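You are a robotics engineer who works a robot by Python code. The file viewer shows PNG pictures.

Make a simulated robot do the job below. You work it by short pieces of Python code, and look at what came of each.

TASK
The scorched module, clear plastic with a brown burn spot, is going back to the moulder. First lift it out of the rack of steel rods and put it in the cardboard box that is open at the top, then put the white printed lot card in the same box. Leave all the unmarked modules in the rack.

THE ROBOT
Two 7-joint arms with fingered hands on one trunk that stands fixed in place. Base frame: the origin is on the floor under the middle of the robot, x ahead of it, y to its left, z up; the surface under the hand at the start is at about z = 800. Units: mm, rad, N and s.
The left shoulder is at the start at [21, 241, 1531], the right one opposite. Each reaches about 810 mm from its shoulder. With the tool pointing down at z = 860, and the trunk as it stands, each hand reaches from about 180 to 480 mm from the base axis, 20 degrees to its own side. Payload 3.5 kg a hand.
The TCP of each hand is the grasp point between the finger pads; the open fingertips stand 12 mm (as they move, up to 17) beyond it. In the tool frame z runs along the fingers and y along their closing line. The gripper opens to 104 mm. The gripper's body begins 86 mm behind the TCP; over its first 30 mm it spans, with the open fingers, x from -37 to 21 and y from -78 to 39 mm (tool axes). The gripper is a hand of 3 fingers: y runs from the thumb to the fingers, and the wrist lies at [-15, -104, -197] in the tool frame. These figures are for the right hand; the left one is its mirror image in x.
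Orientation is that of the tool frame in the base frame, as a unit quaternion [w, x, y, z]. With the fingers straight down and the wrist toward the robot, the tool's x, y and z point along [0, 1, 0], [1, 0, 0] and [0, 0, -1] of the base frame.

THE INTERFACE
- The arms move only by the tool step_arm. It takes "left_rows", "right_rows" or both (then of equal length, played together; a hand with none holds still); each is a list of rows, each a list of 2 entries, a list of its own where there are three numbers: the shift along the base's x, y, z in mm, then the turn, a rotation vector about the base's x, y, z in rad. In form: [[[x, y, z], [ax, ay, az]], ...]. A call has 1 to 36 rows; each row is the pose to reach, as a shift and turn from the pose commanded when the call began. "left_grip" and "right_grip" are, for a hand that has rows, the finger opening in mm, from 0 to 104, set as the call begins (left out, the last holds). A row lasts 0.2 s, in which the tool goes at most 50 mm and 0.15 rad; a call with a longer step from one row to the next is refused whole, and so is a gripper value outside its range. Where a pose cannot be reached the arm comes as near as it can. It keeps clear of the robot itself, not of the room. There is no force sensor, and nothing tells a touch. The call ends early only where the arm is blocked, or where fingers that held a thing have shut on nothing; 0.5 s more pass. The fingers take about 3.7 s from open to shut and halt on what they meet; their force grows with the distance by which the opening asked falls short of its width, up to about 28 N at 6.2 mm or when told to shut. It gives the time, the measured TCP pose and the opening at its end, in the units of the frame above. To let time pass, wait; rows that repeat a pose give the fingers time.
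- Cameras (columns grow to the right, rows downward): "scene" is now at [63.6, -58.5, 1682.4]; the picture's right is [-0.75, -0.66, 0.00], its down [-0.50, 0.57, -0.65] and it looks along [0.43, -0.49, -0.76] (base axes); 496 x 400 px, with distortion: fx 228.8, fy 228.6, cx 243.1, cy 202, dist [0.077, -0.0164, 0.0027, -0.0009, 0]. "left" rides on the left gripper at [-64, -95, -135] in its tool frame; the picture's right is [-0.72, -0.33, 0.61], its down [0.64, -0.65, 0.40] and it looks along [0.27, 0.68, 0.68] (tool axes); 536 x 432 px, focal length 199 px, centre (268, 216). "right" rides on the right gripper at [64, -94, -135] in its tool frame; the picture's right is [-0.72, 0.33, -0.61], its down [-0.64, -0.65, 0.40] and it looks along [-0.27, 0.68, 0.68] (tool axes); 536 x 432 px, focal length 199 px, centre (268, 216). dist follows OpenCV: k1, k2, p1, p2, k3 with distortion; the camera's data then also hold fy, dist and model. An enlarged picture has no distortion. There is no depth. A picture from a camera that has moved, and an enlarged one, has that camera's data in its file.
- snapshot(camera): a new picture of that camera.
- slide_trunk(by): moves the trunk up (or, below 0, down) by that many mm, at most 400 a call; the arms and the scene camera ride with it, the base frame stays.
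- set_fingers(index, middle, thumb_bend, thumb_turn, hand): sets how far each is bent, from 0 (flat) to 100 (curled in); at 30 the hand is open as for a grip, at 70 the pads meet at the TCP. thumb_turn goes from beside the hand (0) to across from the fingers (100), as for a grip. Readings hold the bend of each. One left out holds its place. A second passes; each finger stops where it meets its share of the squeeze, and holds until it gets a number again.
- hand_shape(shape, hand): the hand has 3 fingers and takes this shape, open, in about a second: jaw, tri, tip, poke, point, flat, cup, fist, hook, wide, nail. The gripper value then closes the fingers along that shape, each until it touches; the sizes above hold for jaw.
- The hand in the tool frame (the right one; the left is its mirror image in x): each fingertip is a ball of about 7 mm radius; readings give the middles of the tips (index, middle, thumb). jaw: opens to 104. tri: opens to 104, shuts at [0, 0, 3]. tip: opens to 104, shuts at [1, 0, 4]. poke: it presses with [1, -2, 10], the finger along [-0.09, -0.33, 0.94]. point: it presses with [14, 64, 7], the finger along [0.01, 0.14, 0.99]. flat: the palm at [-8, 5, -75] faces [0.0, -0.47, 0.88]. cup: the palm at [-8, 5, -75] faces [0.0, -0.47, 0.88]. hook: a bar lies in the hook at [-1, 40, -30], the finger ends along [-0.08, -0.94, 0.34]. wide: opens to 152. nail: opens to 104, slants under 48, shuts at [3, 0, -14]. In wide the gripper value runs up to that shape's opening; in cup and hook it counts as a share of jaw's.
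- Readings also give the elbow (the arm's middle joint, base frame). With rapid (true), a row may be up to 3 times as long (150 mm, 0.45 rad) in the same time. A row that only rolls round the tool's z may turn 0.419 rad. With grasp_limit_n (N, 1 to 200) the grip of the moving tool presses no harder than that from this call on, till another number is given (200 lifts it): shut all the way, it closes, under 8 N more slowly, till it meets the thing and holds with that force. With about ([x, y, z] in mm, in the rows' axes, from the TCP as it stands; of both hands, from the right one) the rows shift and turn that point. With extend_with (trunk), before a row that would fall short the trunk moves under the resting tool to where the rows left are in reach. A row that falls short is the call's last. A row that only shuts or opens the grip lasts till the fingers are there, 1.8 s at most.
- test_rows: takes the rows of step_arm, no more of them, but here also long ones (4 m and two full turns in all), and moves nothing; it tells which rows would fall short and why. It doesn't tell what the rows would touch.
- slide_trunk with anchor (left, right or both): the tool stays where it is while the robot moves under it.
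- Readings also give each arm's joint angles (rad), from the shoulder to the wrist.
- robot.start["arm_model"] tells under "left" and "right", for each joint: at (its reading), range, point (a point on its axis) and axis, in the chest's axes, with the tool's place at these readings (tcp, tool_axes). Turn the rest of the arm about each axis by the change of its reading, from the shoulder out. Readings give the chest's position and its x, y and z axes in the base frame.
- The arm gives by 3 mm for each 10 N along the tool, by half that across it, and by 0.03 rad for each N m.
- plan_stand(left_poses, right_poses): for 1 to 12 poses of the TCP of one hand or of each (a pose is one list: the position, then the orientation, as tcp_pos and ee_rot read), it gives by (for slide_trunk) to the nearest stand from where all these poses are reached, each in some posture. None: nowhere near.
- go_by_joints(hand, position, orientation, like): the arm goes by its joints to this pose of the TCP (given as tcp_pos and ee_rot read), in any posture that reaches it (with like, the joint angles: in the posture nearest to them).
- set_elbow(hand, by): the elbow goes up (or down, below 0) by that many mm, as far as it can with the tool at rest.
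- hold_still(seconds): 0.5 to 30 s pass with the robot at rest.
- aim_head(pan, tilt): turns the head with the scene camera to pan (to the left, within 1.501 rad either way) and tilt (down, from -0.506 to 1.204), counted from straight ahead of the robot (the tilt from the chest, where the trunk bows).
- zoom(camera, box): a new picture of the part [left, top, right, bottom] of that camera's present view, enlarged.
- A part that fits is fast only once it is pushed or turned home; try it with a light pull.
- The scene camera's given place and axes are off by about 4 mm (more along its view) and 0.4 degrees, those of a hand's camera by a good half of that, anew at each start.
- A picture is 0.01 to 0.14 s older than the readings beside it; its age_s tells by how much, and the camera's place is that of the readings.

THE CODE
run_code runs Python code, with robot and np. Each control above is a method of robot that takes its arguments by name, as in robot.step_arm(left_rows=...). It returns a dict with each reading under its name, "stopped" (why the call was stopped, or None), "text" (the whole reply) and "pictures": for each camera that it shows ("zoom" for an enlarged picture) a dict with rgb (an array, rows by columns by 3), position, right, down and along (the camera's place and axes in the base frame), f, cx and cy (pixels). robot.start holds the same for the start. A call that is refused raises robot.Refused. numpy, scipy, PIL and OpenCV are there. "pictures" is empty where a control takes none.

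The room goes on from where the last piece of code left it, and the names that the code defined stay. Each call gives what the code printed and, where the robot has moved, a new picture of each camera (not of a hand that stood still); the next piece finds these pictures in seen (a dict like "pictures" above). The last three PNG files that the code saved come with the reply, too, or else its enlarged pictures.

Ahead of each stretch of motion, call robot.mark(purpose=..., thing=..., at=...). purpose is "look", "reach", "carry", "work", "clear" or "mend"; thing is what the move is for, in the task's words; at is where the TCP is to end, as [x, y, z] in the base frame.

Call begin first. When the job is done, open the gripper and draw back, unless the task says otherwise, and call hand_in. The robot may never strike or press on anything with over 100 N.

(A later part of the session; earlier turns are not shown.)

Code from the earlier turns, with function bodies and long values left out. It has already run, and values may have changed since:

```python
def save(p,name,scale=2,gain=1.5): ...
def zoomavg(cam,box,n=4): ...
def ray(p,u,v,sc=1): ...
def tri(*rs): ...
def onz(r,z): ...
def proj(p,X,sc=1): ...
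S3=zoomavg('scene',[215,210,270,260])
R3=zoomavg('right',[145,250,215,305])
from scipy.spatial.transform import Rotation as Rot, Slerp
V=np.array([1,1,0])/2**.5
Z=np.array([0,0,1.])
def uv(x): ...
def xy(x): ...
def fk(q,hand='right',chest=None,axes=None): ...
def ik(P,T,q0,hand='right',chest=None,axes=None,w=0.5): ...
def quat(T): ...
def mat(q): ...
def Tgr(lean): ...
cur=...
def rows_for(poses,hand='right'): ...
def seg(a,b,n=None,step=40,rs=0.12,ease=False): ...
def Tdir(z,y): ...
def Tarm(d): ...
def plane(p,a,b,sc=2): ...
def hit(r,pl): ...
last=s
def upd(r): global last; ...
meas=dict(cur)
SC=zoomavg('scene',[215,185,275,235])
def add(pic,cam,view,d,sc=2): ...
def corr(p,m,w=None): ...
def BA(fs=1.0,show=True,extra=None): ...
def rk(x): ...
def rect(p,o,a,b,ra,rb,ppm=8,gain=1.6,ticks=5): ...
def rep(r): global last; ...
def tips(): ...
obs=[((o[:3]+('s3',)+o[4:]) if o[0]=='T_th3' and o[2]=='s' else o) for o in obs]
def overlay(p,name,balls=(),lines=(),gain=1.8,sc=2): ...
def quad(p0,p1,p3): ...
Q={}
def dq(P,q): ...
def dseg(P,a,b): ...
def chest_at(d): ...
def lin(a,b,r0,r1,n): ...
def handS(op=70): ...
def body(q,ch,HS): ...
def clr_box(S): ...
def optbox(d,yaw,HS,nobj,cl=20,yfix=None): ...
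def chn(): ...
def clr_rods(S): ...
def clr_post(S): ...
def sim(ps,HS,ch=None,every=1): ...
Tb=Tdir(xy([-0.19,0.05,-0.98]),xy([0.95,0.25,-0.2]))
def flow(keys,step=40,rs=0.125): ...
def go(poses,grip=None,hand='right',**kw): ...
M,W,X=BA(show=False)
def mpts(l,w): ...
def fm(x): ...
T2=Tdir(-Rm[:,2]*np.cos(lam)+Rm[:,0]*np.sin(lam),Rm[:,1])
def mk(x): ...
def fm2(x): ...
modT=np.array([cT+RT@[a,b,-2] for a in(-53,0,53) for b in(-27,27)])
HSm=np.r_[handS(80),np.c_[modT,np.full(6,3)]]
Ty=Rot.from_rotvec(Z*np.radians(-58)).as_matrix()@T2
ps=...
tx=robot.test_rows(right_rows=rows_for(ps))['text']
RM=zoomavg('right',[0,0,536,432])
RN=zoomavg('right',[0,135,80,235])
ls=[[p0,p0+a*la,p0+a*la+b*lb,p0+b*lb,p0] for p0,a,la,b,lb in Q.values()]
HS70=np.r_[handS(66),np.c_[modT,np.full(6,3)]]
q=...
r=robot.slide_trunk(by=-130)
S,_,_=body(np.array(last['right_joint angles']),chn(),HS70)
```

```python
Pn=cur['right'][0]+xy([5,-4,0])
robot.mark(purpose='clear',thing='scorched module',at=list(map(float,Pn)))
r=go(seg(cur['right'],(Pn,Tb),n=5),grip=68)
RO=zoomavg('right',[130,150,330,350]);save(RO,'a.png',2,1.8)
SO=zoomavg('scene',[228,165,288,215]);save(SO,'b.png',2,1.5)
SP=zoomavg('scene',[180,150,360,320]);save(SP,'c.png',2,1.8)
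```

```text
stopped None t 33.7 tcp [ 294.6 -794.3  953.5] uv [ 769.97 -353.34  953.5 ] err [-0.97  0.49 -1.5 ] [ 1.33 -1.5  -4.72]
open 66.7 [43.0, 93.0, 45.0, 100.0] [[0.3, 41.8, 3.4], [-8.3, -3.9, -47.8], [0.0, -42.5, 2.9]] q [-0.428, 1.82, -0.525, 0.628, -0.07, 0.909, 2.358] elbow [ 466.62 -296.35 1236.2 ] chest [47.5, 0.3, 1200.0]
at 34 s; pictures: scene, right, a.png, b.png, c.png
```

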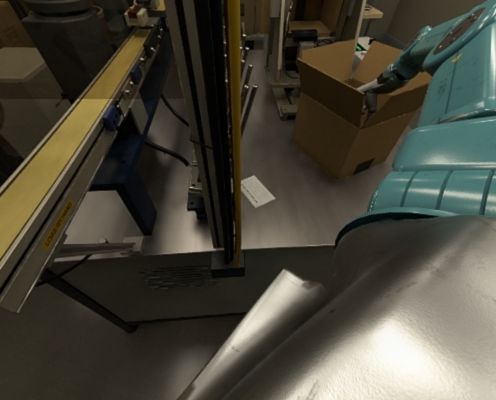

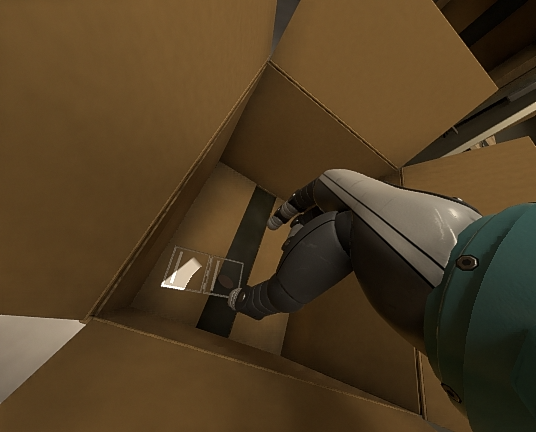

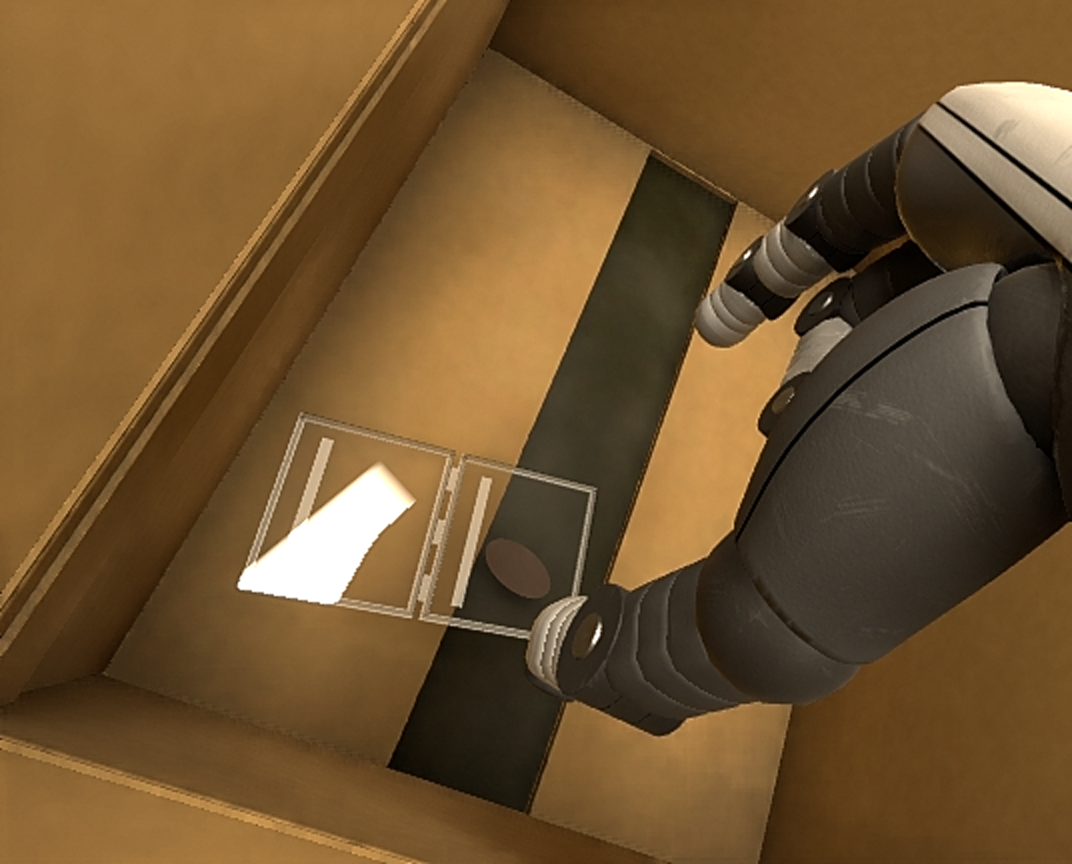

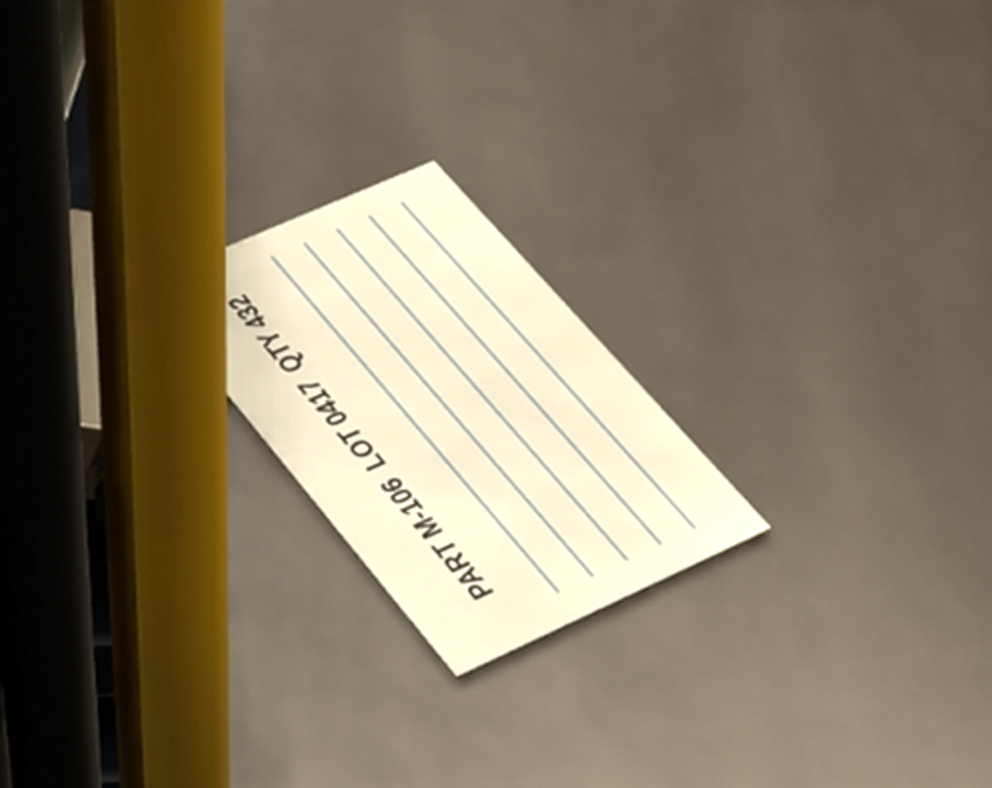

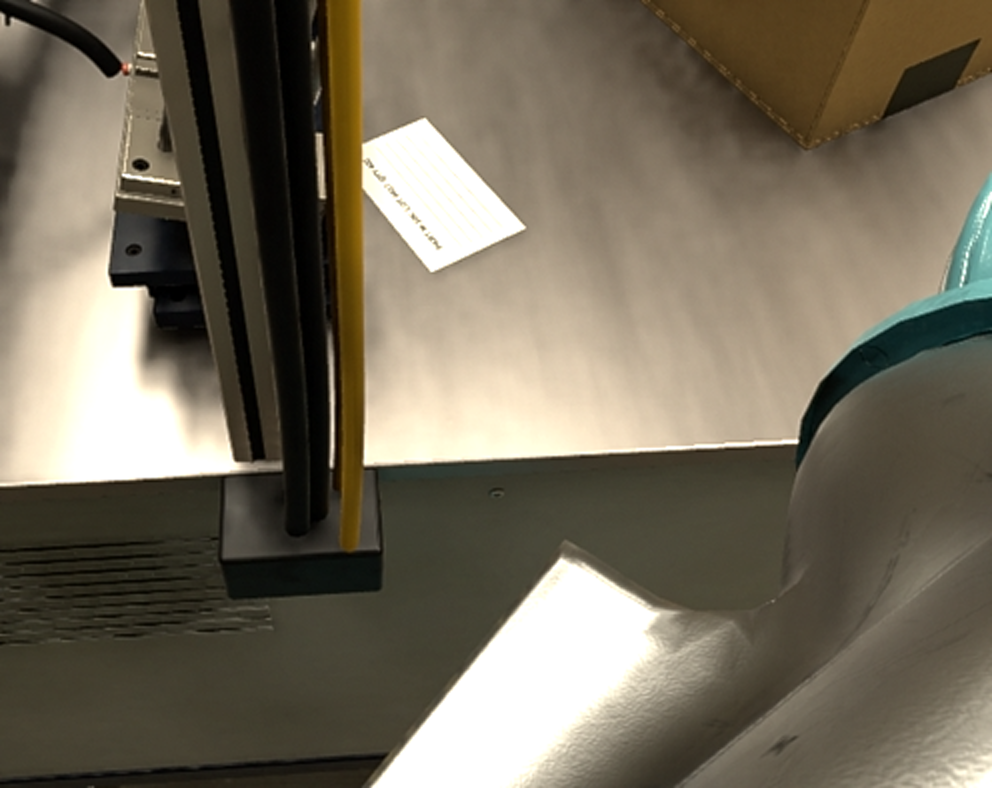

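```python
add(SO,'s','s5',dict(c1=(434,161),c2=(771,528),c3=(457,677),c4=(272,257),c5=(402,202),c6=(695,527),c7=(559,592)))
add(RN,'r','r5',dict(c0=(45,117),c1=(512,314),c4=(201,222),c5=(406,307)))
add(RM,'r','r5',dict(rimB=(470,280),bc1=(549,136),ab2=(466,113),rimA=(262,619)))
obs=[o for o in obs if o[1] is not RM]
M,W,X=BA(show=False);print(M,W['r5'],W['s5'])
for i in range(8):print(i,uv(X[f'c{i}']))
cc=np.mean([X[f'c{i}'] for i in range(4)],0);cl=(X['c0']+X['c1']-X['c2']-X['c3']);cl[2]=0;cl/=np.linalg.norm(cl);cw=np.cross(Z,cl)
print(uv(cc),uv(cl),np.degrees(np.arctan2(*uv(cl)[[1,0]])))
SPc=corr(SP,M['s'],W['s5'])
for px in [(400,461),(600,449),(790,438),(600,454),(380,470),(382,552)]: print(px,uv(onz(ray(SPc,*px,2),cc[2]-0.7)))
S3c=corr(S3,M['s'],W['s0']);R3c=corr(R3,M['r'],W['r0']);SCc=corr(SC,M['s'],W['s2'])
x,e=tri(ray(S3c,284,551,2),ray(R3c,140,158,2),ray(SCc,274,526,2));print('latch',uv(x),e)
x,e=tri(ray(S3c,277,424,2),ray(R3c,305,103,2),ray(SCc,268,367,2));print('latch',uv(x),e)
SQ=zoomavg('scene',[240,225,330,285]);save(SQ,'a.png',2,2)
def Tp(p,d=None):
    d=cl if d is None else d;p=np.radians(p);return Tdir(d*np.cos(p)-Z*np.sin(p),d*np.sin(p)+Z*np.cos(p))
ce=cc-cl*(uv(cc)[0]-447)/uv(cl)[0];print(uv(ce))
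tipT=np.array([-2,77,-1.])
poses=dict(press=(cc+7*Z-Tp(70)@tipT,Tp(70)),end=(ce+7*Z-Tp(70)@tipT,Tp(70)),pre=(ce-95*cl+12*Z,Tp(28)),pinch=(ce-48*cl+3*Z,Tp(28)))
for d in (200,250,330):
    ch=chest_at(d);q=np.array([0.2,0.6,-0.5,1.5,-0.3,0.3,1.0])
    for k,(P,Tt) in poses.items():
        q,e=ik(P,Tt,q,chest=ch[0],axes=ch[1],w=2);S,_,_=body(q,ch,handS(60));pts=fk(q,chest=ch[0],axes=ch[1])[2]
        print(d,k,q,round(e,1),'elb',pts[3].round(),'wr',pts[5].round(),'post',clr_post(S).min().round(),'rods',clr_rods(S).min().round())
for k,(P,Tt) in poses.items(): print(k,robot.plan_stand(right_poses=[list(map(float,P))+quat(Tt)])['text'])
```

```text
{'s': array([ 2.79,  1.48, -1.77,  0.97,  1.92, -0.88, -0.31]), 'r': array([-0.61, -1.82, -0.91, -1.22, -4.5 , -2.48, -0.26])} [ 0.07 -0.05  0.08  0.08  0.37  0.1 ] [ 0.06 -0.07  0.    0.27  0.27 -0.04]
0 [679.48  34.34 802.73]
1 [714.23 -32.94 802.47]
2 [601.64 -90.89 802.96]
3 [567.48 -23.91 802.06]
4 [686.11   5.02 802.48]
5 [701.4  -24.65 802.58]
6 [602.79 -75.75 802.8 ]
7 [587.36 -46.18 802.83]
[640.71 -28.35 802.55] [0.89 0.46 0.  ] 27.35713043456366
(400, 461) [430.85   7.61 801.85]
(600, 449) [ 431.68 -108.25  801.85]
(790, 438) [ 432.22 -220.1   801.85]
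(600, 454) [ 428.45 -107.6   801.85]
(380, 470) [425.8   19.41 801.85]
(382, 552) [376.49  21.54 801.85]
latch [557.98  27.52 862.55] [0.22, 0.16, 0.3]
latch [580.31  27.55 888.49] [0.25, 0.45, 0.55]
[ 447.   -128.57  802.55]
200 press [-0.34  0.48  0.04  1.5  -0.41 -0.25  1.04] 0.0 elb [ -37. -381. 1073.] wr [ 203. -414.  932.] post 57.0 rods 110.0
200 end [-0.9   0.64 -0.23  1.76 -1.52 -0.65  2.3 ] 0.1 elb [-147. -414. 1164.] wr [  -5. -347.  932.] post 149.0 rods 249.0
200 pre [-0.59  0.44 -0.55  1.01 -2.16 -1.61  2.92] 0.1 elb [-109. -356. 1092.] wr [ -83. -325.  815.] post 173.0 rods 281.0
200 pinch [-0.5   0.46 -0.54  0.98 -2.15 -1.53  2.93] 0.0 elb [ -86. -360. 1081.] wr [ -38. -339.  806.] post 150.0 rods 244.0
250 press [-0.45  0.61  0.05  1.74 -0.32 -0.4   1.07] 0.0 elb [ -51. -413. 1051.] wr [ 202. -414.  932.] post 57.0 rods 110.0
250 end [-1.07  0.61 -0.07  1.98 -1.45 -0.6   2.17] 0.1 elb [-167. -411. 1151.] wr [  -5. -347.  932.] post 149.0 rods 249.0
250 pre [-0.79  0.51 -0.42  1.34 -2.21 -1.52  2.82] 0.1 elb [-139. -376. 1084.] wr [ -83. -325.  815.] post 173.0 rods 281.0
250 pinch [-0.7   0.53 -0.41  1.33 -2.17 -1.43  2.82] 0.0 elb [-119. -382. 1070.] wr [ -38. -339.  806.] post 150.0 rods 244.0
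330 press [-0.62  0.72  0.22  2.07 -0.14 -0.57  1.02] 0.0 elb [ -63. -444. 1016.] wr [ 202. -414.  932.] post 57.0 rods 110.0
330 end [-1.15 -0.02  0.44  2.28  1.13 -0.11 -0.7 ] 1.2 elb [-214. -246. 1087.] wr [  -4. -347.  932.] post 148.0 rods 248.0
330 pre [-1.09  0.21  0.08  1.73  0.53  1.21 -0.12] 0.1 elb [-198. -307. 1069.] wr [ -83. -325.  815.] post 164.0 rods 279.0
330 pinch [-0.99  0.24  0.1   1.74  0.57  1.1  -0.14] 0.0 elb [-182. -316. 1044.] wr [ -38. -339.  806.] post 150.0 rods 244.0
press by: 0.0
end by: 0.0
pre by: 0.0
pinch by: 0.0
at 34 s; pictures: scene, a.png
```

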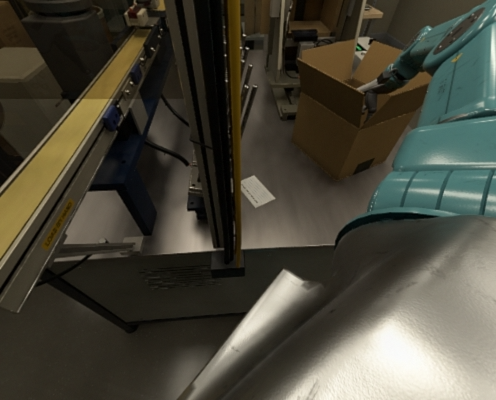

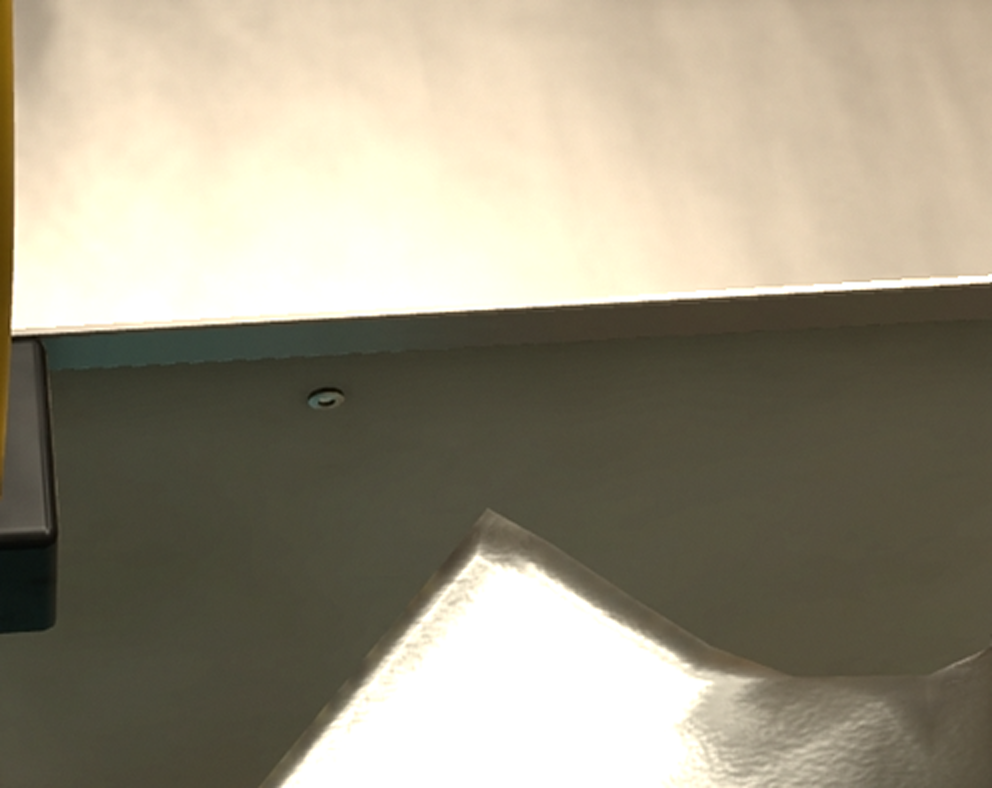

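```python
robot.mark(purpose='clear',thing='scorched module',at=list(map(float,xy([715,-325,1165]))))
r=robot.slide_trunk(by=80);cur['right']=(cur['right'][0]+80*Z,Tb);rep(r)
Tx=Tdir(xy([0.0,0.05,-1]),xy([0.95,0.3,0]))
ps=flow([cur['right'],(xy([762,-347,1095]),Tb),(xy([715,-322,1165]),Tx)])
print(len(ps),robot.test_rows(right_rows=rows_for(ps))['text']);qa=sim(ps,handS(68))
Tpr=Tp(70);Ppre=cc+8*cl+55*Z-Tpr@tipT
ps2=flow([cur['right'],(xy([762,-347,1095]),Tb),(xy([700,-310,1165]),Tx),(xy([580,-190,1130]),Tp(80)),(Ppre+xy([-15,-45,90]),Tpr),(Ppre,Tpr)])
print(len(ps2),robot.test_rows(right_rows=rows_for(ps2))['text']);qb=sim(ps2,handS(68))
```

```text
stopped None t 35.4 tcp [ 295.6 -794.4 1034. ] uv [ 770.75 -352.7  1034.  ] err [ 0.03  0.39 -1.  ] [-0.16 -7.12 -3.38]
open 65.9 [44.0, 93.0, 44.0, 100.0] [[1.0, 40.4, 3.8], [-8.3, -3.9, -47.8], [0.0, -42.5, 2.9]] q [-0.761, 1.815, -0.23, 0.529, -0.093, 0.946, 2.389] elbow [ 459.69 -296.35 1302.6 ] chest [27.4, -1.1, 1281.3]
6 every row is in reach
right fingertips at the last pose, as now bent (base frame): [[315.0, -752.0, 1161.0], [269.0, -741.0, 1212.0], [241.0, -714.0, 1161.0]]
0 [ 770. -352. 1049.] [-0.63  1.84 -0.34  0.56 -0.12  0.96  2.41] e0.0 box 42 rods 261 post 173 low 1029 elb [ 458. -298. 1315.]
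1 [ 766. -350. 1076.] [-0.41  1.9  -0.56  0.65 -0.11  0.95  2.43] e0.0 box 49 rods 271 post 174 low 1056 elb [ 452. -301. 1341.]
2 [ 758. -344. 1108.] [-0.21  1.99 -0.76  0.79 -0.09  0.93  2.44] e0.0 box 54 rods 284 post 177 low 1089 elb [ 440. -302. 1376.]
3 [ 741. -335. 1137.] [ 0.02  2.13 -0.96  1.05 -0.05  0.79  2.4 ] e0.0 box 53 rods 292 post 182 low 1120 elb [ 411. -310. 1419.]
4 [ 724. -327. 1157.] [ 0.19  2.24 -1.06  1.27 -0.03  0.67  2.35] e0.0 box 55 rods 291 post 184 low 1143 elb [ 380. -319. 1448.]
5 [ 715. -322. 1165.] [ 0.26  2.29 -1.09  1.36 -0.03  0.6   2.32] e0.0 box 57 rods 287 post 184 low 1151 elb [ 364. -323. 1458.]
19 every row is in reach
right fingertips at the last pose, as now bent (base frame): [[411.0, -464.0, 840.0], [351.0, -454.0, 874.0], [336.0, -440.0, 813.0]]
0 [ 770. -353. 1050.] [-0.62  1.84 -0.35  0.56 -0.12  0.96  2.41] e0.0 box 43 rods 261 post 173 low 1030 elb [ 458. -299. 1316.]
1 [ 766. -349. 1081.] [-0.38  1.91 -0.59  0.66 -0.11  0.95  2.43] e0.0 box 50 rods 273 post 175 low 1061 elb [ 451. -301. 1345.]
2 [ 753. -342. 1117.] [-0.14  2.04 -0.83  0.87 -0.07  0.89  2.44] e0.0 box 53 rods 290 post 178 low 1097 elb [ 432. -304. 1390.]
3 [ 731. -330. 1146.] [ 0.09  2.19 -1.01  1.17 -0.03  0.73  2.39] e0.0 box 52 rods 290 post 184 low 1130 elb [ 397. -311. 1436.]
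4 [ 703. -312. 1165.] [ 0.27  2.33 -1.1   1.45 -0.02  0.56  2.34] e0.0 box 53 rods 277 post 184 low 1151 elb [ 355. -321. 1468.]
5 [ 672. -288. 1163.] [ 0.38  2.42 -1.15  1.69 -0.03  0.42  2.29] e0.0 box 48 rods 254 post 184 low 1148 elb [ 323. -329. 1483.]
6 [ 642. -264. 1158.] [ 0.46  2.48 -1.17  1.88 -0.05  0.31  2.25] e0.0 box 48 rods 228 post 184 low 1141 elb [ 298. -334. 1490.]
7 [ 615. -238. 1151.] [ 0.52  2.53 -1.19  2.05 -0.07  0.2   2.23] e0.0 box 60 rods 198 post 184 low 1133 elb [ 279. -339. 1493.]
8 [ 590. -210. 1140.] [ 0.56  2.55 -1.19  2.21 -0.09  0.08  2.21] e0.0 box 85 rods 169 post 184 low 1121 elb [ 267. -343. 1493.]
9 [ 578. -179. 1121.] [ 0.58  2.5  -1.2   2.33 -0.11 -0.1   2.19] e0.0 box 111 rods 141 post 170 low 1100 elb [ 276. -351. 1483.]
10 [ 574. -160. 1087.] [ 0.62  2.38 -1.27  2.39 -0.16 -0.29  2.16] e0.0 box 118 rods 123 post 152 low 1065 elb [ 299. -366. 1454.]
11 [ 572. -146. 1051.] [ 0.67  2.23 -1.37  2.41 -0.26 -0.46  2.15] e0.0 box 120 rods 116 post 140 low 1027 elb [ 324. -379. 1418.]
12 [ 570. -134. 1014.] [ 0.71  2.09 -1.49  2.38 -0.38 -0.6   2.17] e0.0 box 128 rods 115 post 129 low 989 elb [ 349. -383. 1382.]
13 [ 569. -123.  977.] [ 0.71  1.95 -1.58  2.33 -0.49 -0.72  2.21] e0.0 box 143 rods 114 post 118 low 951 elb [ 375. -378. 1347.]
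14 [ 568. -110.  941.] [ 0.7   1.8  -1.63  2.26 -0.56 -0.82  2.25] e0.0 box 162 rods 112 post 106 low 914 elb [ 399. -368. 1312.]
15 [569. -94. 905.] [ 0.68  1.66 -1.66  2.18 -0.59 -0.89  2.26] e0.0 box 168 rods 107 post 91 low 878 elb [ 417. -353. 1278.]
16 [574. -77. 871.] [ 0.67  1.53 -1.67  2.07 -0.59 -0.92  2.26] e0.0 box 148 rods 102 post 74 low 844 elb [ 431. -335. 1244.]
17 [580. -63. 844.] [ 0.66  1.43 -1.67  1.96 -0.59 -0.92  2.28] e0.0 box 138 rods 98 post 61 low 817 elb [ 439. -319. 1218.]
18 [583. -56. 830.] [ 0.66  1.38 -1.67  1.91 -0.59 -0.92  2.28] e0.0 box 136 rods 96 post 54 low 803 elb [ 442. -311. 1206.]
at 35 s; pictures: scene, right, left
```

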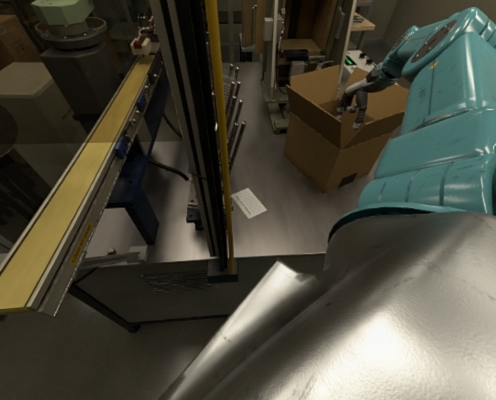

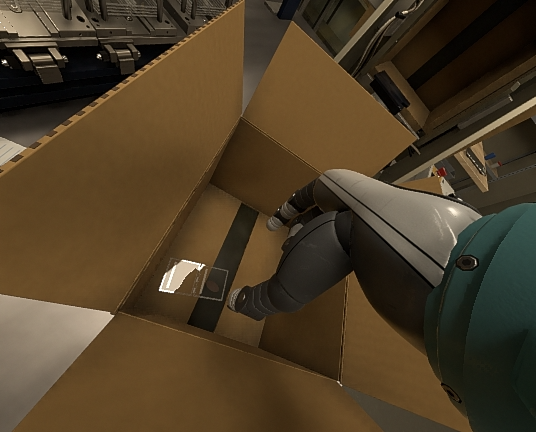

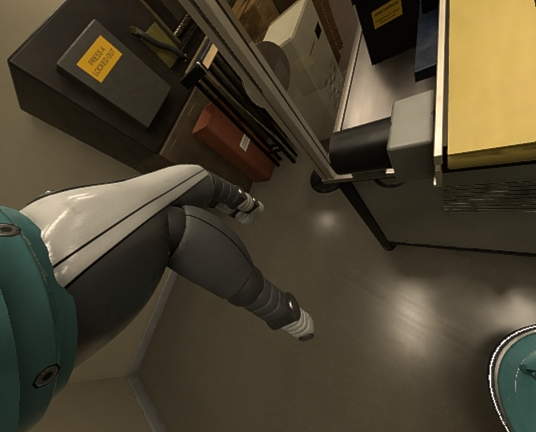

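```python
ch=chn()
HSf=np.r_[handS(60)[:7],np.array(lin([0,45,-55],[0,80,-1],20,14,4)+lin([15,-25,-95],[55,30,-40],20,14,4)),handS(60)[-5:]]
Ppre=cc+8*cl+90*Z-30*V-Tpr@tipT
qt,e=ik(Ppre,Tpr,np.array([-0.45,0.5,0.25,1.9,0.8,-0.3,-0.3]),chest=ch[0],axes=ch[1]);print(qt,e,uv(Ppre))
for ex in ([715,-322,1165],[640,-265,1165],[590,-215,1150]):
    ps=flow([cur['right'],(xy([762,-347,1095]),Tb),(xy([710,-318,1162]),Tx),(xy(ex),Tx)])
    q=np.array(last['right_joint angles'])
    for P,Tt in ps:q,e=ik(P,Tt,q,chest=ch[0],axes=ch[1])
    print(ex,q)
    for t in np.linspace(0,1,9):
        S,p,tt=body(q+(qt-q)*t,ch,HSf);print('  ',uv(p).round(),'box %.0f rods %.0f post %.0f low %.0f'%(clr_box(S).min(),clr_rods(S).min(),clr_post(S).min(),(S[:,2]-S[:,3]).min()))
q=qt
ce=cc-cl*(uv(cc)[0]-445)/uv(cl)[0]
for P,Tt in seg((cc+8*cl+7*Z-Tpr@tipT,Tpr),(ce+8*cl+7*Z-Tpr@tipT,Tpr))+seg((ce+8*cl+7*Z-Tpr@tipT,Tpr),(ce-90*cl+12*Z,Tp(20)))+[(ce-40*cl+2*Z,Tp(20))]:
    q,e=ik(P,Tt,q,chest=ch[0],axes=ch[1]);print(q,round(e,1),fk(q,chest=ch[0],axes=ch[1])[2][3].round())
```

```text
[-0.43  0.26  0.53  2.02  0.5  -0.67 -0.05] 0.002055978429230351 [582.93 -85.99 865.28]
[715, -322, 1165] [ 0.25  2.29 -1.09  1.36 -0.02  0.6   2.31]
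   [ 715. -322. 1165.] box 89 rods 242 post 184 low 1153
   [ 727. -206. 1068.] box 17 rods 138 post 184 low 1063
   [ 711. -101. 1000.] box 20 rods 65 post 184 low 1006
   [686. -17. 963.] box 55 rods -4 post 155 low 980
   [664.  35. 947.] box 99 rods -1 post 100 low 972
   [651.  51. 938.] box 142 rods -22 post 65 low 967
   [640.  32. 924.] box 171 rods -10 post 51 low 952
   [622. -17. 899.] box 180 rods 32 post 56 low 923
   [583. -86. 865.] box 188 rods 80 post 84 low 880
[640, -265, 1165] [ 0.34  2.53 -1.14  1.85  0.    0.36  2.35]
   [ 640. -265. 1165.] box 51 rods 185 post 184 low 1153
   [ 654. -153. 1088.] box 88 rods 78 post 184 low 1081
   [ 642.  -50. 1035.] box 102 rods 18 post 147 low 1039
   [ 624.   31. 1009.] box 124 rods -18 post 95 low 1025
   [ 615.   80. 1000.] box 129 rods -9 post 53 low 1027
   [618.  90. 992.] box 145 rods -9 post 31 low 1024
   [626.  62. 969.] box 179 rods -16 post 31 low 1001
   [621.  -1. 925.] box 180 rods 8 post 48 low 951
   [583. -86. 865.] box 188 rods 80 post 84 low 880
[590, -215, 1150] [ 0.49  2.57 -1.1   2.13 -0.66  0.24  3.  ]
   [ 592. -216. 1149.] box 70 rods 140 post 184 low 1137
   [ 604.  -97. 1103.] box 144 rods 38 post 142 low 1099
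   [ 595.    7. 1077.] box 163 rods -8 post 83 low 1088
   [ 587.   82. 1071.] box 169 rods -25 post 50 low 1097
   [ 593.  121. 1070.] box 143 rods -38 post 19 low 1095
   [ 614.  118. 1057.] box 148 rods -33 post 9 low 1069
   [ 634.   76. 1016.] box 183 rods -17 post 20 low 1020
   [630.   4. 947.] box 181 rods 2 post 44 low 975
   [583. -86. 865.] box 188 rods 80 post 84 low 880
[-0.43  0.16  0.41  1.8   0.45 -0.4  -0.13] 0.0 [ -73. -301. 1008.]
[-0.55  0.13  0.41  1.87  0.46 -0.35 -0.14] 0.0 [-105. -293. 1023.]
[-0.66  0.11  0.4   1.92  0.48 -0.28 -0.14] 0.0 [-134. -285. 1041.]
[-0.77  0.09  0.38  1.96  0.5  -0.19 -0.14] 0.0 [-160. -280. 1062.]
[-0.88  0.08  0.35  1.98  0.51 -0.09 -0.14] 0.0 [-183. -276. 1086.]
[-0.99  0.08  0.31  1.98  0.51  0.02 -0.14] 0.0 [-202. -275. 1111.]
[-1.01  0.1   0.26  1.91  0.5   0.23 -0.11] 0.0 [-204. -280. 1116.]
[-1.01  0.12  0.22  1.83  0.47  0.42 -0.09] 0.0 [-204. -284. 1116.]
[-0.99  0.12  0.19  1.74  0.44  0.61 -0.06] 0.0 [-201. -284. 1111.]
[-0.96  0.12  0.17  1.64  0.41  0.79 -0.03] 0.0 [-195. -284. 1103.]
[-0.92  0.12  0.15  1.53  0.38  0.96 -0.01] 0.0 [-187. -282. 1093.]
[-0.86  0.12  0.14  1.41  0.36  1.14  0.01] 0.0 [-177. -281. 1080.]
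[-0.8   0.11  0.14  1.28  0.34  1.31  0.03] 0.0 [-164. -279. 1066.]
[-0.72  0.11  0.14  1.15  0.33  1.48  0.06] 0.0 [-147. -278. 1051.]
[-0.62  0.14  0.14  1.12  0.33  1.39  0.05] 0.0 [-122. -288. 1033.]
at 35 s; pictures: none, as the robot has not moved
```

```python
Ppress=cc+8*cl+7*Z-Tpr@tipT;Pend=ce+8*cl+7*Z-Tpr@tipT
keys=[cur['right'],(xy([762,-347,1095]),Tb),(xy([700,-310,1160]),Tx),(xy([600,-200,1120]),Tp(80)),(Ppre+xy([0,-25,70]),Tpr),(Ppre,Tpr)]
pa=flow(keys)
for pp in (20,30):
    rest=[(Ppress,Tpr)]+seg((Ppress,Tpr),(Pend,Tpr),n=4)+seg((Pend,Tpr),(ce-90*cl+12*Z,Tp(pp)),n=5)+[(ce-40*cl+2*Z,Tp(pp))]
    print(len(pa),len(rest),robot.test_rows(right_rows=rows_for(pa+rest))['text'])
q=sim(pa+rest,HSf,every=2)
```

```text
17 11 every row is in reach
right fingertips at the last pose, as now bent (base frame): [[202.0, -400.0, 841.0], [138.0, -389.0, 817.0], [174.0, -391.0, 764.0]]
17 11 every row is in reach
right fingertips at the last pose, as now bent (base frame): [[208.0, -402.0, 838.0], [141.0, -390.0, 825.0], [168.0, -389.0, 766.0]]
0 [ 770. -353. 1051.] [-0.62  1.84 -0.36  0.56 -0.12  0.96  2.41] e0.0 box 53 rods 261 post 173 low 1024 elb [ 458. -299. 1317.]
2 [ 752. -341. 1117.] [-0.12  2.04 -0.85  0.89 -0.06  0.88  2.43] e0.0 box 66 rods 260 post 178 low 1092 elb [ 431. -304. 1392.]
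4 [ 699. -309. 1160.] [ 0.29  2.34 -1.11  1.49 -0.02  0.53  2.32] e0.0 box 72 rods 230 post 184 low 1148 elb [ 351. -323. 1469.]
6 [ 642. -257. 1148.] [ 0.48  2.46 -1.18  1.91 -0.06  0.27  2.23] e0.0 box 44 rods 175 post 184 low 1143 elb [ 300. -339. 1484.]
8 [ 600. -199. 1119.] [ 0.57  2.46 -1.21  2.21 -0.1  -0.01  2.18] e0.0 box 85 rods 123 post 184 low 1120 elb [ 286. -353. 1476.]
10 [ 589. -157. 1055.] [ 0.68  2.24 -1.36  2.33 -0.23 -0.37  2.14] e0.0 box 103 rods 95 post 152 low 1064 elb [ 322. -380. 1418.]
12 [ 584. -129.  983.] [ 0.75  1.96 -1.58  2.29 -0.47 -0.65  2.2 ] e0.0 box 128 rods 88 post 126 low 996 elb [ 370. -381. 1349.]
14 [ 583. -101.  910.] [ 0.72  1.69 -1.67  2.14 -0.58 -0.82  2.27] e0.0 box 163 rods 82 post 99 low 924 elb [ 414. -356. 1283.]
16 [583. -86. 865.] [ 0.69  1.53 -1.7   2.02 -0.62 -0.88  2.31] e0.0 box 144 rods 80 post 84 low 880 elb [ 431. -335. 1245.]
18 [534. -81. 782.] [ 0.54  1.28 -1.76  1.84 -0.75 -1.07  2.44] e0.0 box 148 rods 102 post 82 low 797 elb [ 435. -303. 1175.]
20 [ 436. -132.  782.] [ 0.34  1.26 -1.87  1.97 -0.93 -1.37  2.5 ] e0.0 box 165 rods 178 post 82 low 797 elb [ 418. -319. 1164.]
22 [ 383. -160.  789.] [ 0.17  1.14 -1.93  1.89 -1.1  -1.68  2.56] e0.0 box 183 rods 220 post 117 low 813 elb [ 393. -320. 1129.]
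24 [ 374. -165.  802.] [ 0.07  0.98 -1.91  1.67 -1.25 -1.97  2.6 ] e0.0 box 212 rods 232 post 136 low 806 elb [ 363. -312. 1090.]
26 [ 365. -171.  815.] [-0.27  0.84 -1.44  1.39 -1.57 -2.01  2.63] e0.0 box 279 rods 249 post 155 low 769 elb [ 298. -334. 1069.]
27 [ 409. -148.  805.] [-0.19  0.86 -1.41  1.38 -1.52 -1.9   2.66] e0.0 box 261 rods 210 post 117 low 759 elb [ 315. -324. 1068.]
at 35 s; pictures: scene
```

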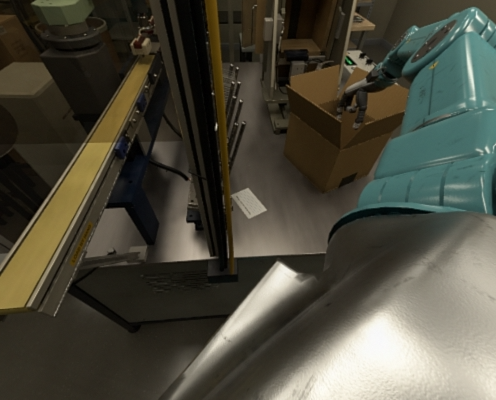

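```python
robot.mark(purpose='reach',thing='white printed lot card',at=list(map(float,Ppre)))
r=go(pa)
if not r['stopped']:
    r=robot.set_fingers(index=20,middle=20,thumb_bend=10,thumb_turn=0,hand='right');rep(r)
    print([uv(t) for t in tips()])
    RP=zoomavg('right',[120,90,380,320]);RP['tool']=meas['right'];SR=zoomavg('scene',[215,140,335,260])
    cdl=[[X[f'c{i}'] for i in (0,1,2,3,0)]]
    overlay(corr(RP,M['r']),'a.png',tips(),cdl,1.4);overlay(corr(SR,M['s']),'b.png',tips(),cdl,1.6)
```

```text
stopped None t 39.1 tcp [ 350.6 -473.1  865.3] uv [582.44 -86.62 865.3 ] err [-0.79 -0.1   0.02] [ 0.28 -6.46 -1.9 ]
open 65.9 [44.0, 93.0, 44.0, 100.0] [[1.0, 40.4, 3.8], [-8.3, -3.9, -47.8], [0.0, -42.5, 2.9]] q [0.756, 1.529, -1.772, 2.014, -0.637, -0.888, 2.325] elbow [ 430.91 -335.17 1244.  ] chest [27.0, -1.2, 1281.4]
stopped None t 40.4 tcp [ 350.3 -473.   865.5] uv [582.16 -86.76 865.5 ] err [-1.09  0.    0.22] [ 0.08 -6.17 -0.31]
open 106.9 [33.0, 87.0, 35.0, 98.0] [[7.2, 57.4, 1.5], [-10.3, -2.3, -37.8], [4.4, -63.6, 0.5]] q [0.756, 1.531, -1.77, 2.016, -0.634, -0.887, 2.323] elbow [ 430.91 -335.17 1244.  ] chest [26.9, -1.1, 1281.4]
[array([627.14, -55.44, 884.06]), array([ 573.34, -102.99,  900.12]), array([ 527.3 , -110.12,  842.94])]
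at 40 s; pictures: scene, right, a.png, b.png
```

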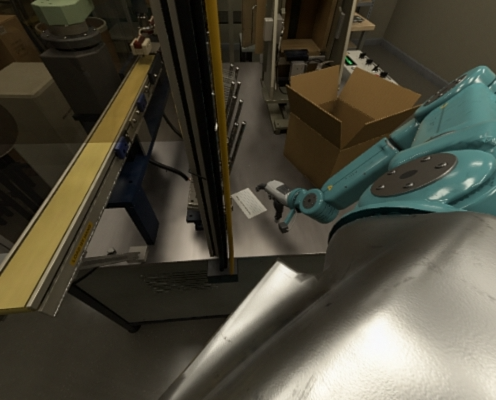

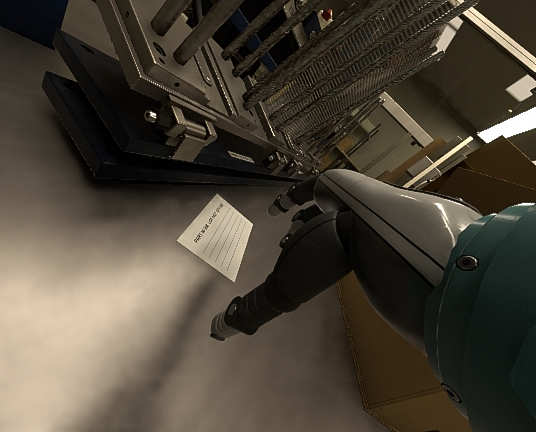

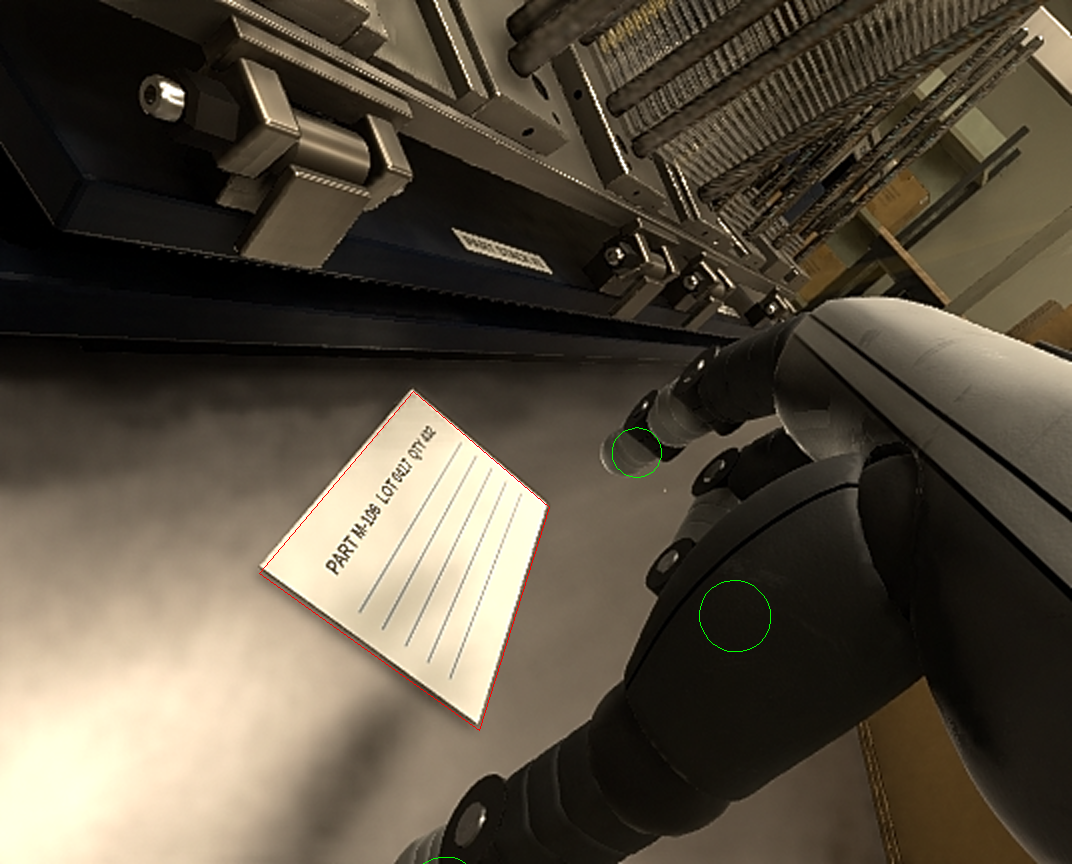

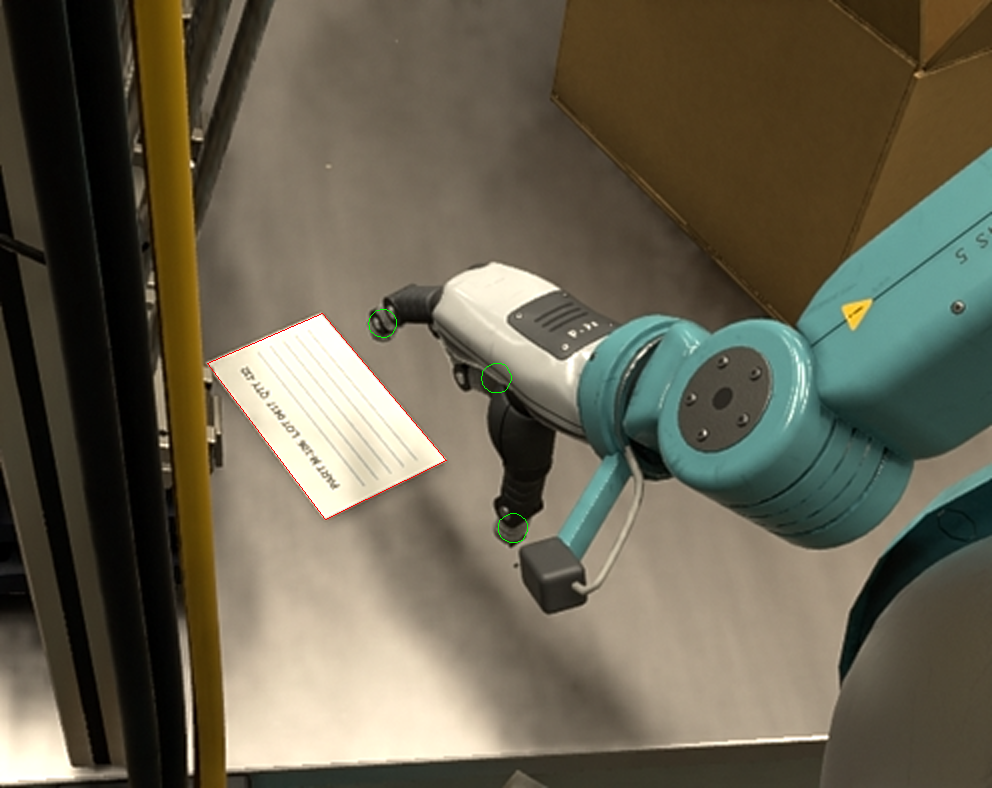

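```python
r=robot.snapshot(camera='right');print(r.keys(),r['text']);save(r['pictures']['right'],'a.png',2,1.4)
RQ=zoomavg('right',[165,185,265,290],6);save(RQ,'b.png',2,1.3)
```

```text
dict_keys(['stopped', 'text', 'taken', 'pictures']) taken
at 40 s; pictures: a.png, b.png
```

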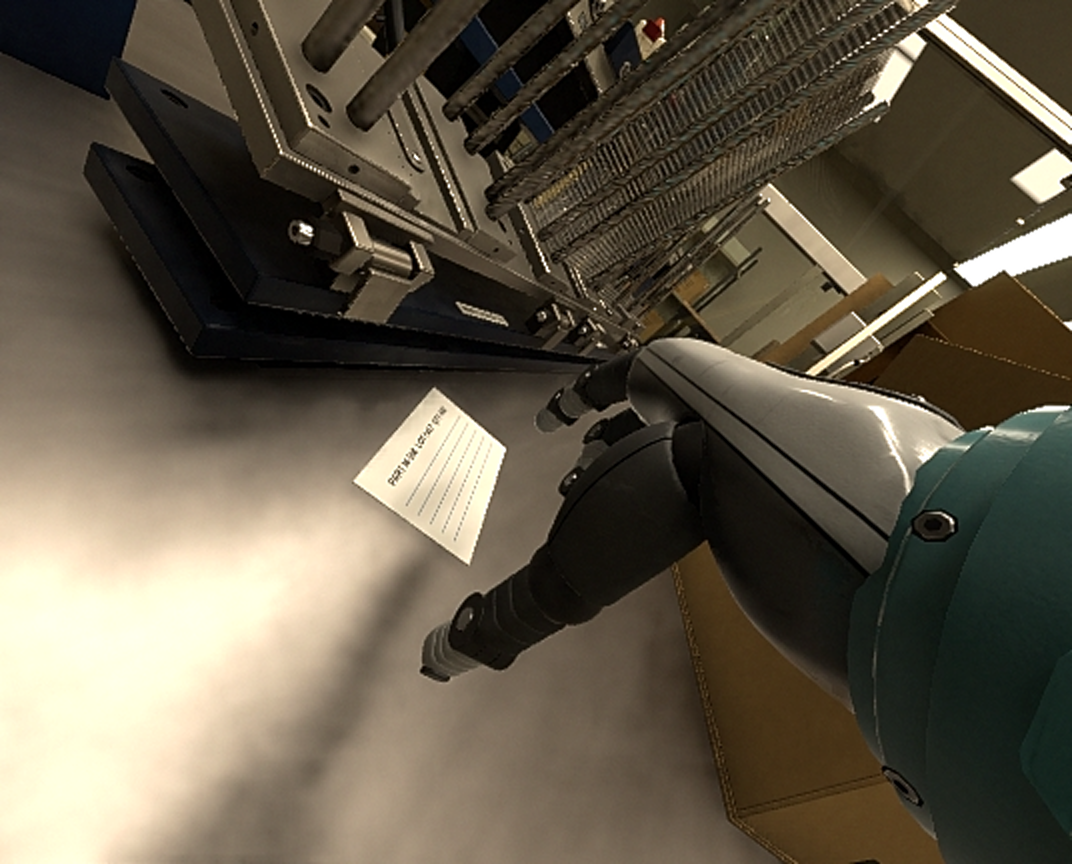

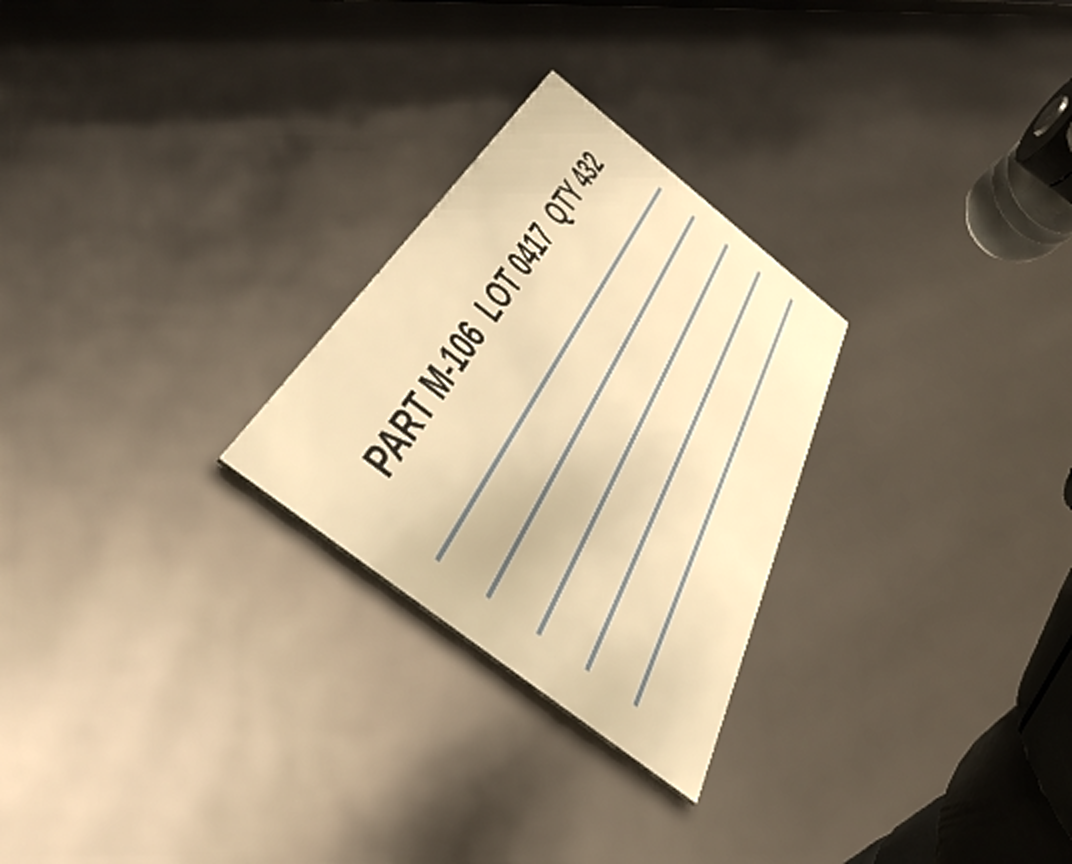

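```python
add(RQ,'r','r6',dict(c0=(553,70),c1=(849,323),c2=(697,802),c3=(219,459),c4=(660,188),c5=(791,299),c6=(636,706),c7=(437,561)))
M,W,X=BA(show=False);print(M,W['r6'])
for i in range(8):print(i,uv(X[f'c{i}']))
cc=np.mean([X[f'c{i}'] for i in range(4)],0);cdl=[[X[f'c{i}'] for i in (0,1,2,3,0)]]
r=robot.hand_shape(shape='flat',hand='right');rep(r);print([uv(t) for t in tips()])
RP=zoomavg('right',[120,60,400,320]);SR=zoomavg('scene',[215,140,335,260])
overlay(corr(RP,M['r']),'a.png',tips(),cdl,1.4);overlay(corr(SR,M['s']),'b.png',tips(),cdl,1.6)
```

```text
{'s': array([ 3.94,  0.75, -2.06,  1.12,  0.5 ,  0.51, -0.31]), 'r': array([ 0.12, -0.95, -1.76, -0.24, -3.04, -1.1 , -0.05])} [ 0.03  0.19 -0.33 -0.15  0.29  0.04]
0 [680.57  34.45 802.76]
1 [715.33 -32.88 802.44]
2 [602.25 -90.77 803.51]
3 [568.11 -23.8  802.85]
4 [687.19   5.13 802.5 ]
5 [702.5  -24.5  802.47]
6 [603.57 -75.66 802.97]
7 [588.18 -46.11 803.  ]
stopped None t 41.3 tcp [ 350.3 -473.   865.5] uv [582.16 -86.76 865.5 ] err [-1.09  0.    0.22] [ 0.08 -6.17 -0.31]
open 95.9 [3.0, 2.0, 33.0, 18.0] [[11.0, 92.9, -20.8], [-11.2, 102.9, -15.7], [48.6, 52.2, -45.8]] q [0.756, 1.531, -1.77, 2.016, -0.634, -0.887, 2.323] elbow [ 430.91 -335.17 1244.  ] chest [26.9, -1.1, 1281.4]
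[array([648.11, -40.39, 917.31]), array([668.21, -54.99, 915.96]), array([589.24, -28.53, 926.68])]
at 41 s; pictures: scene, right, a.png, b.png
```

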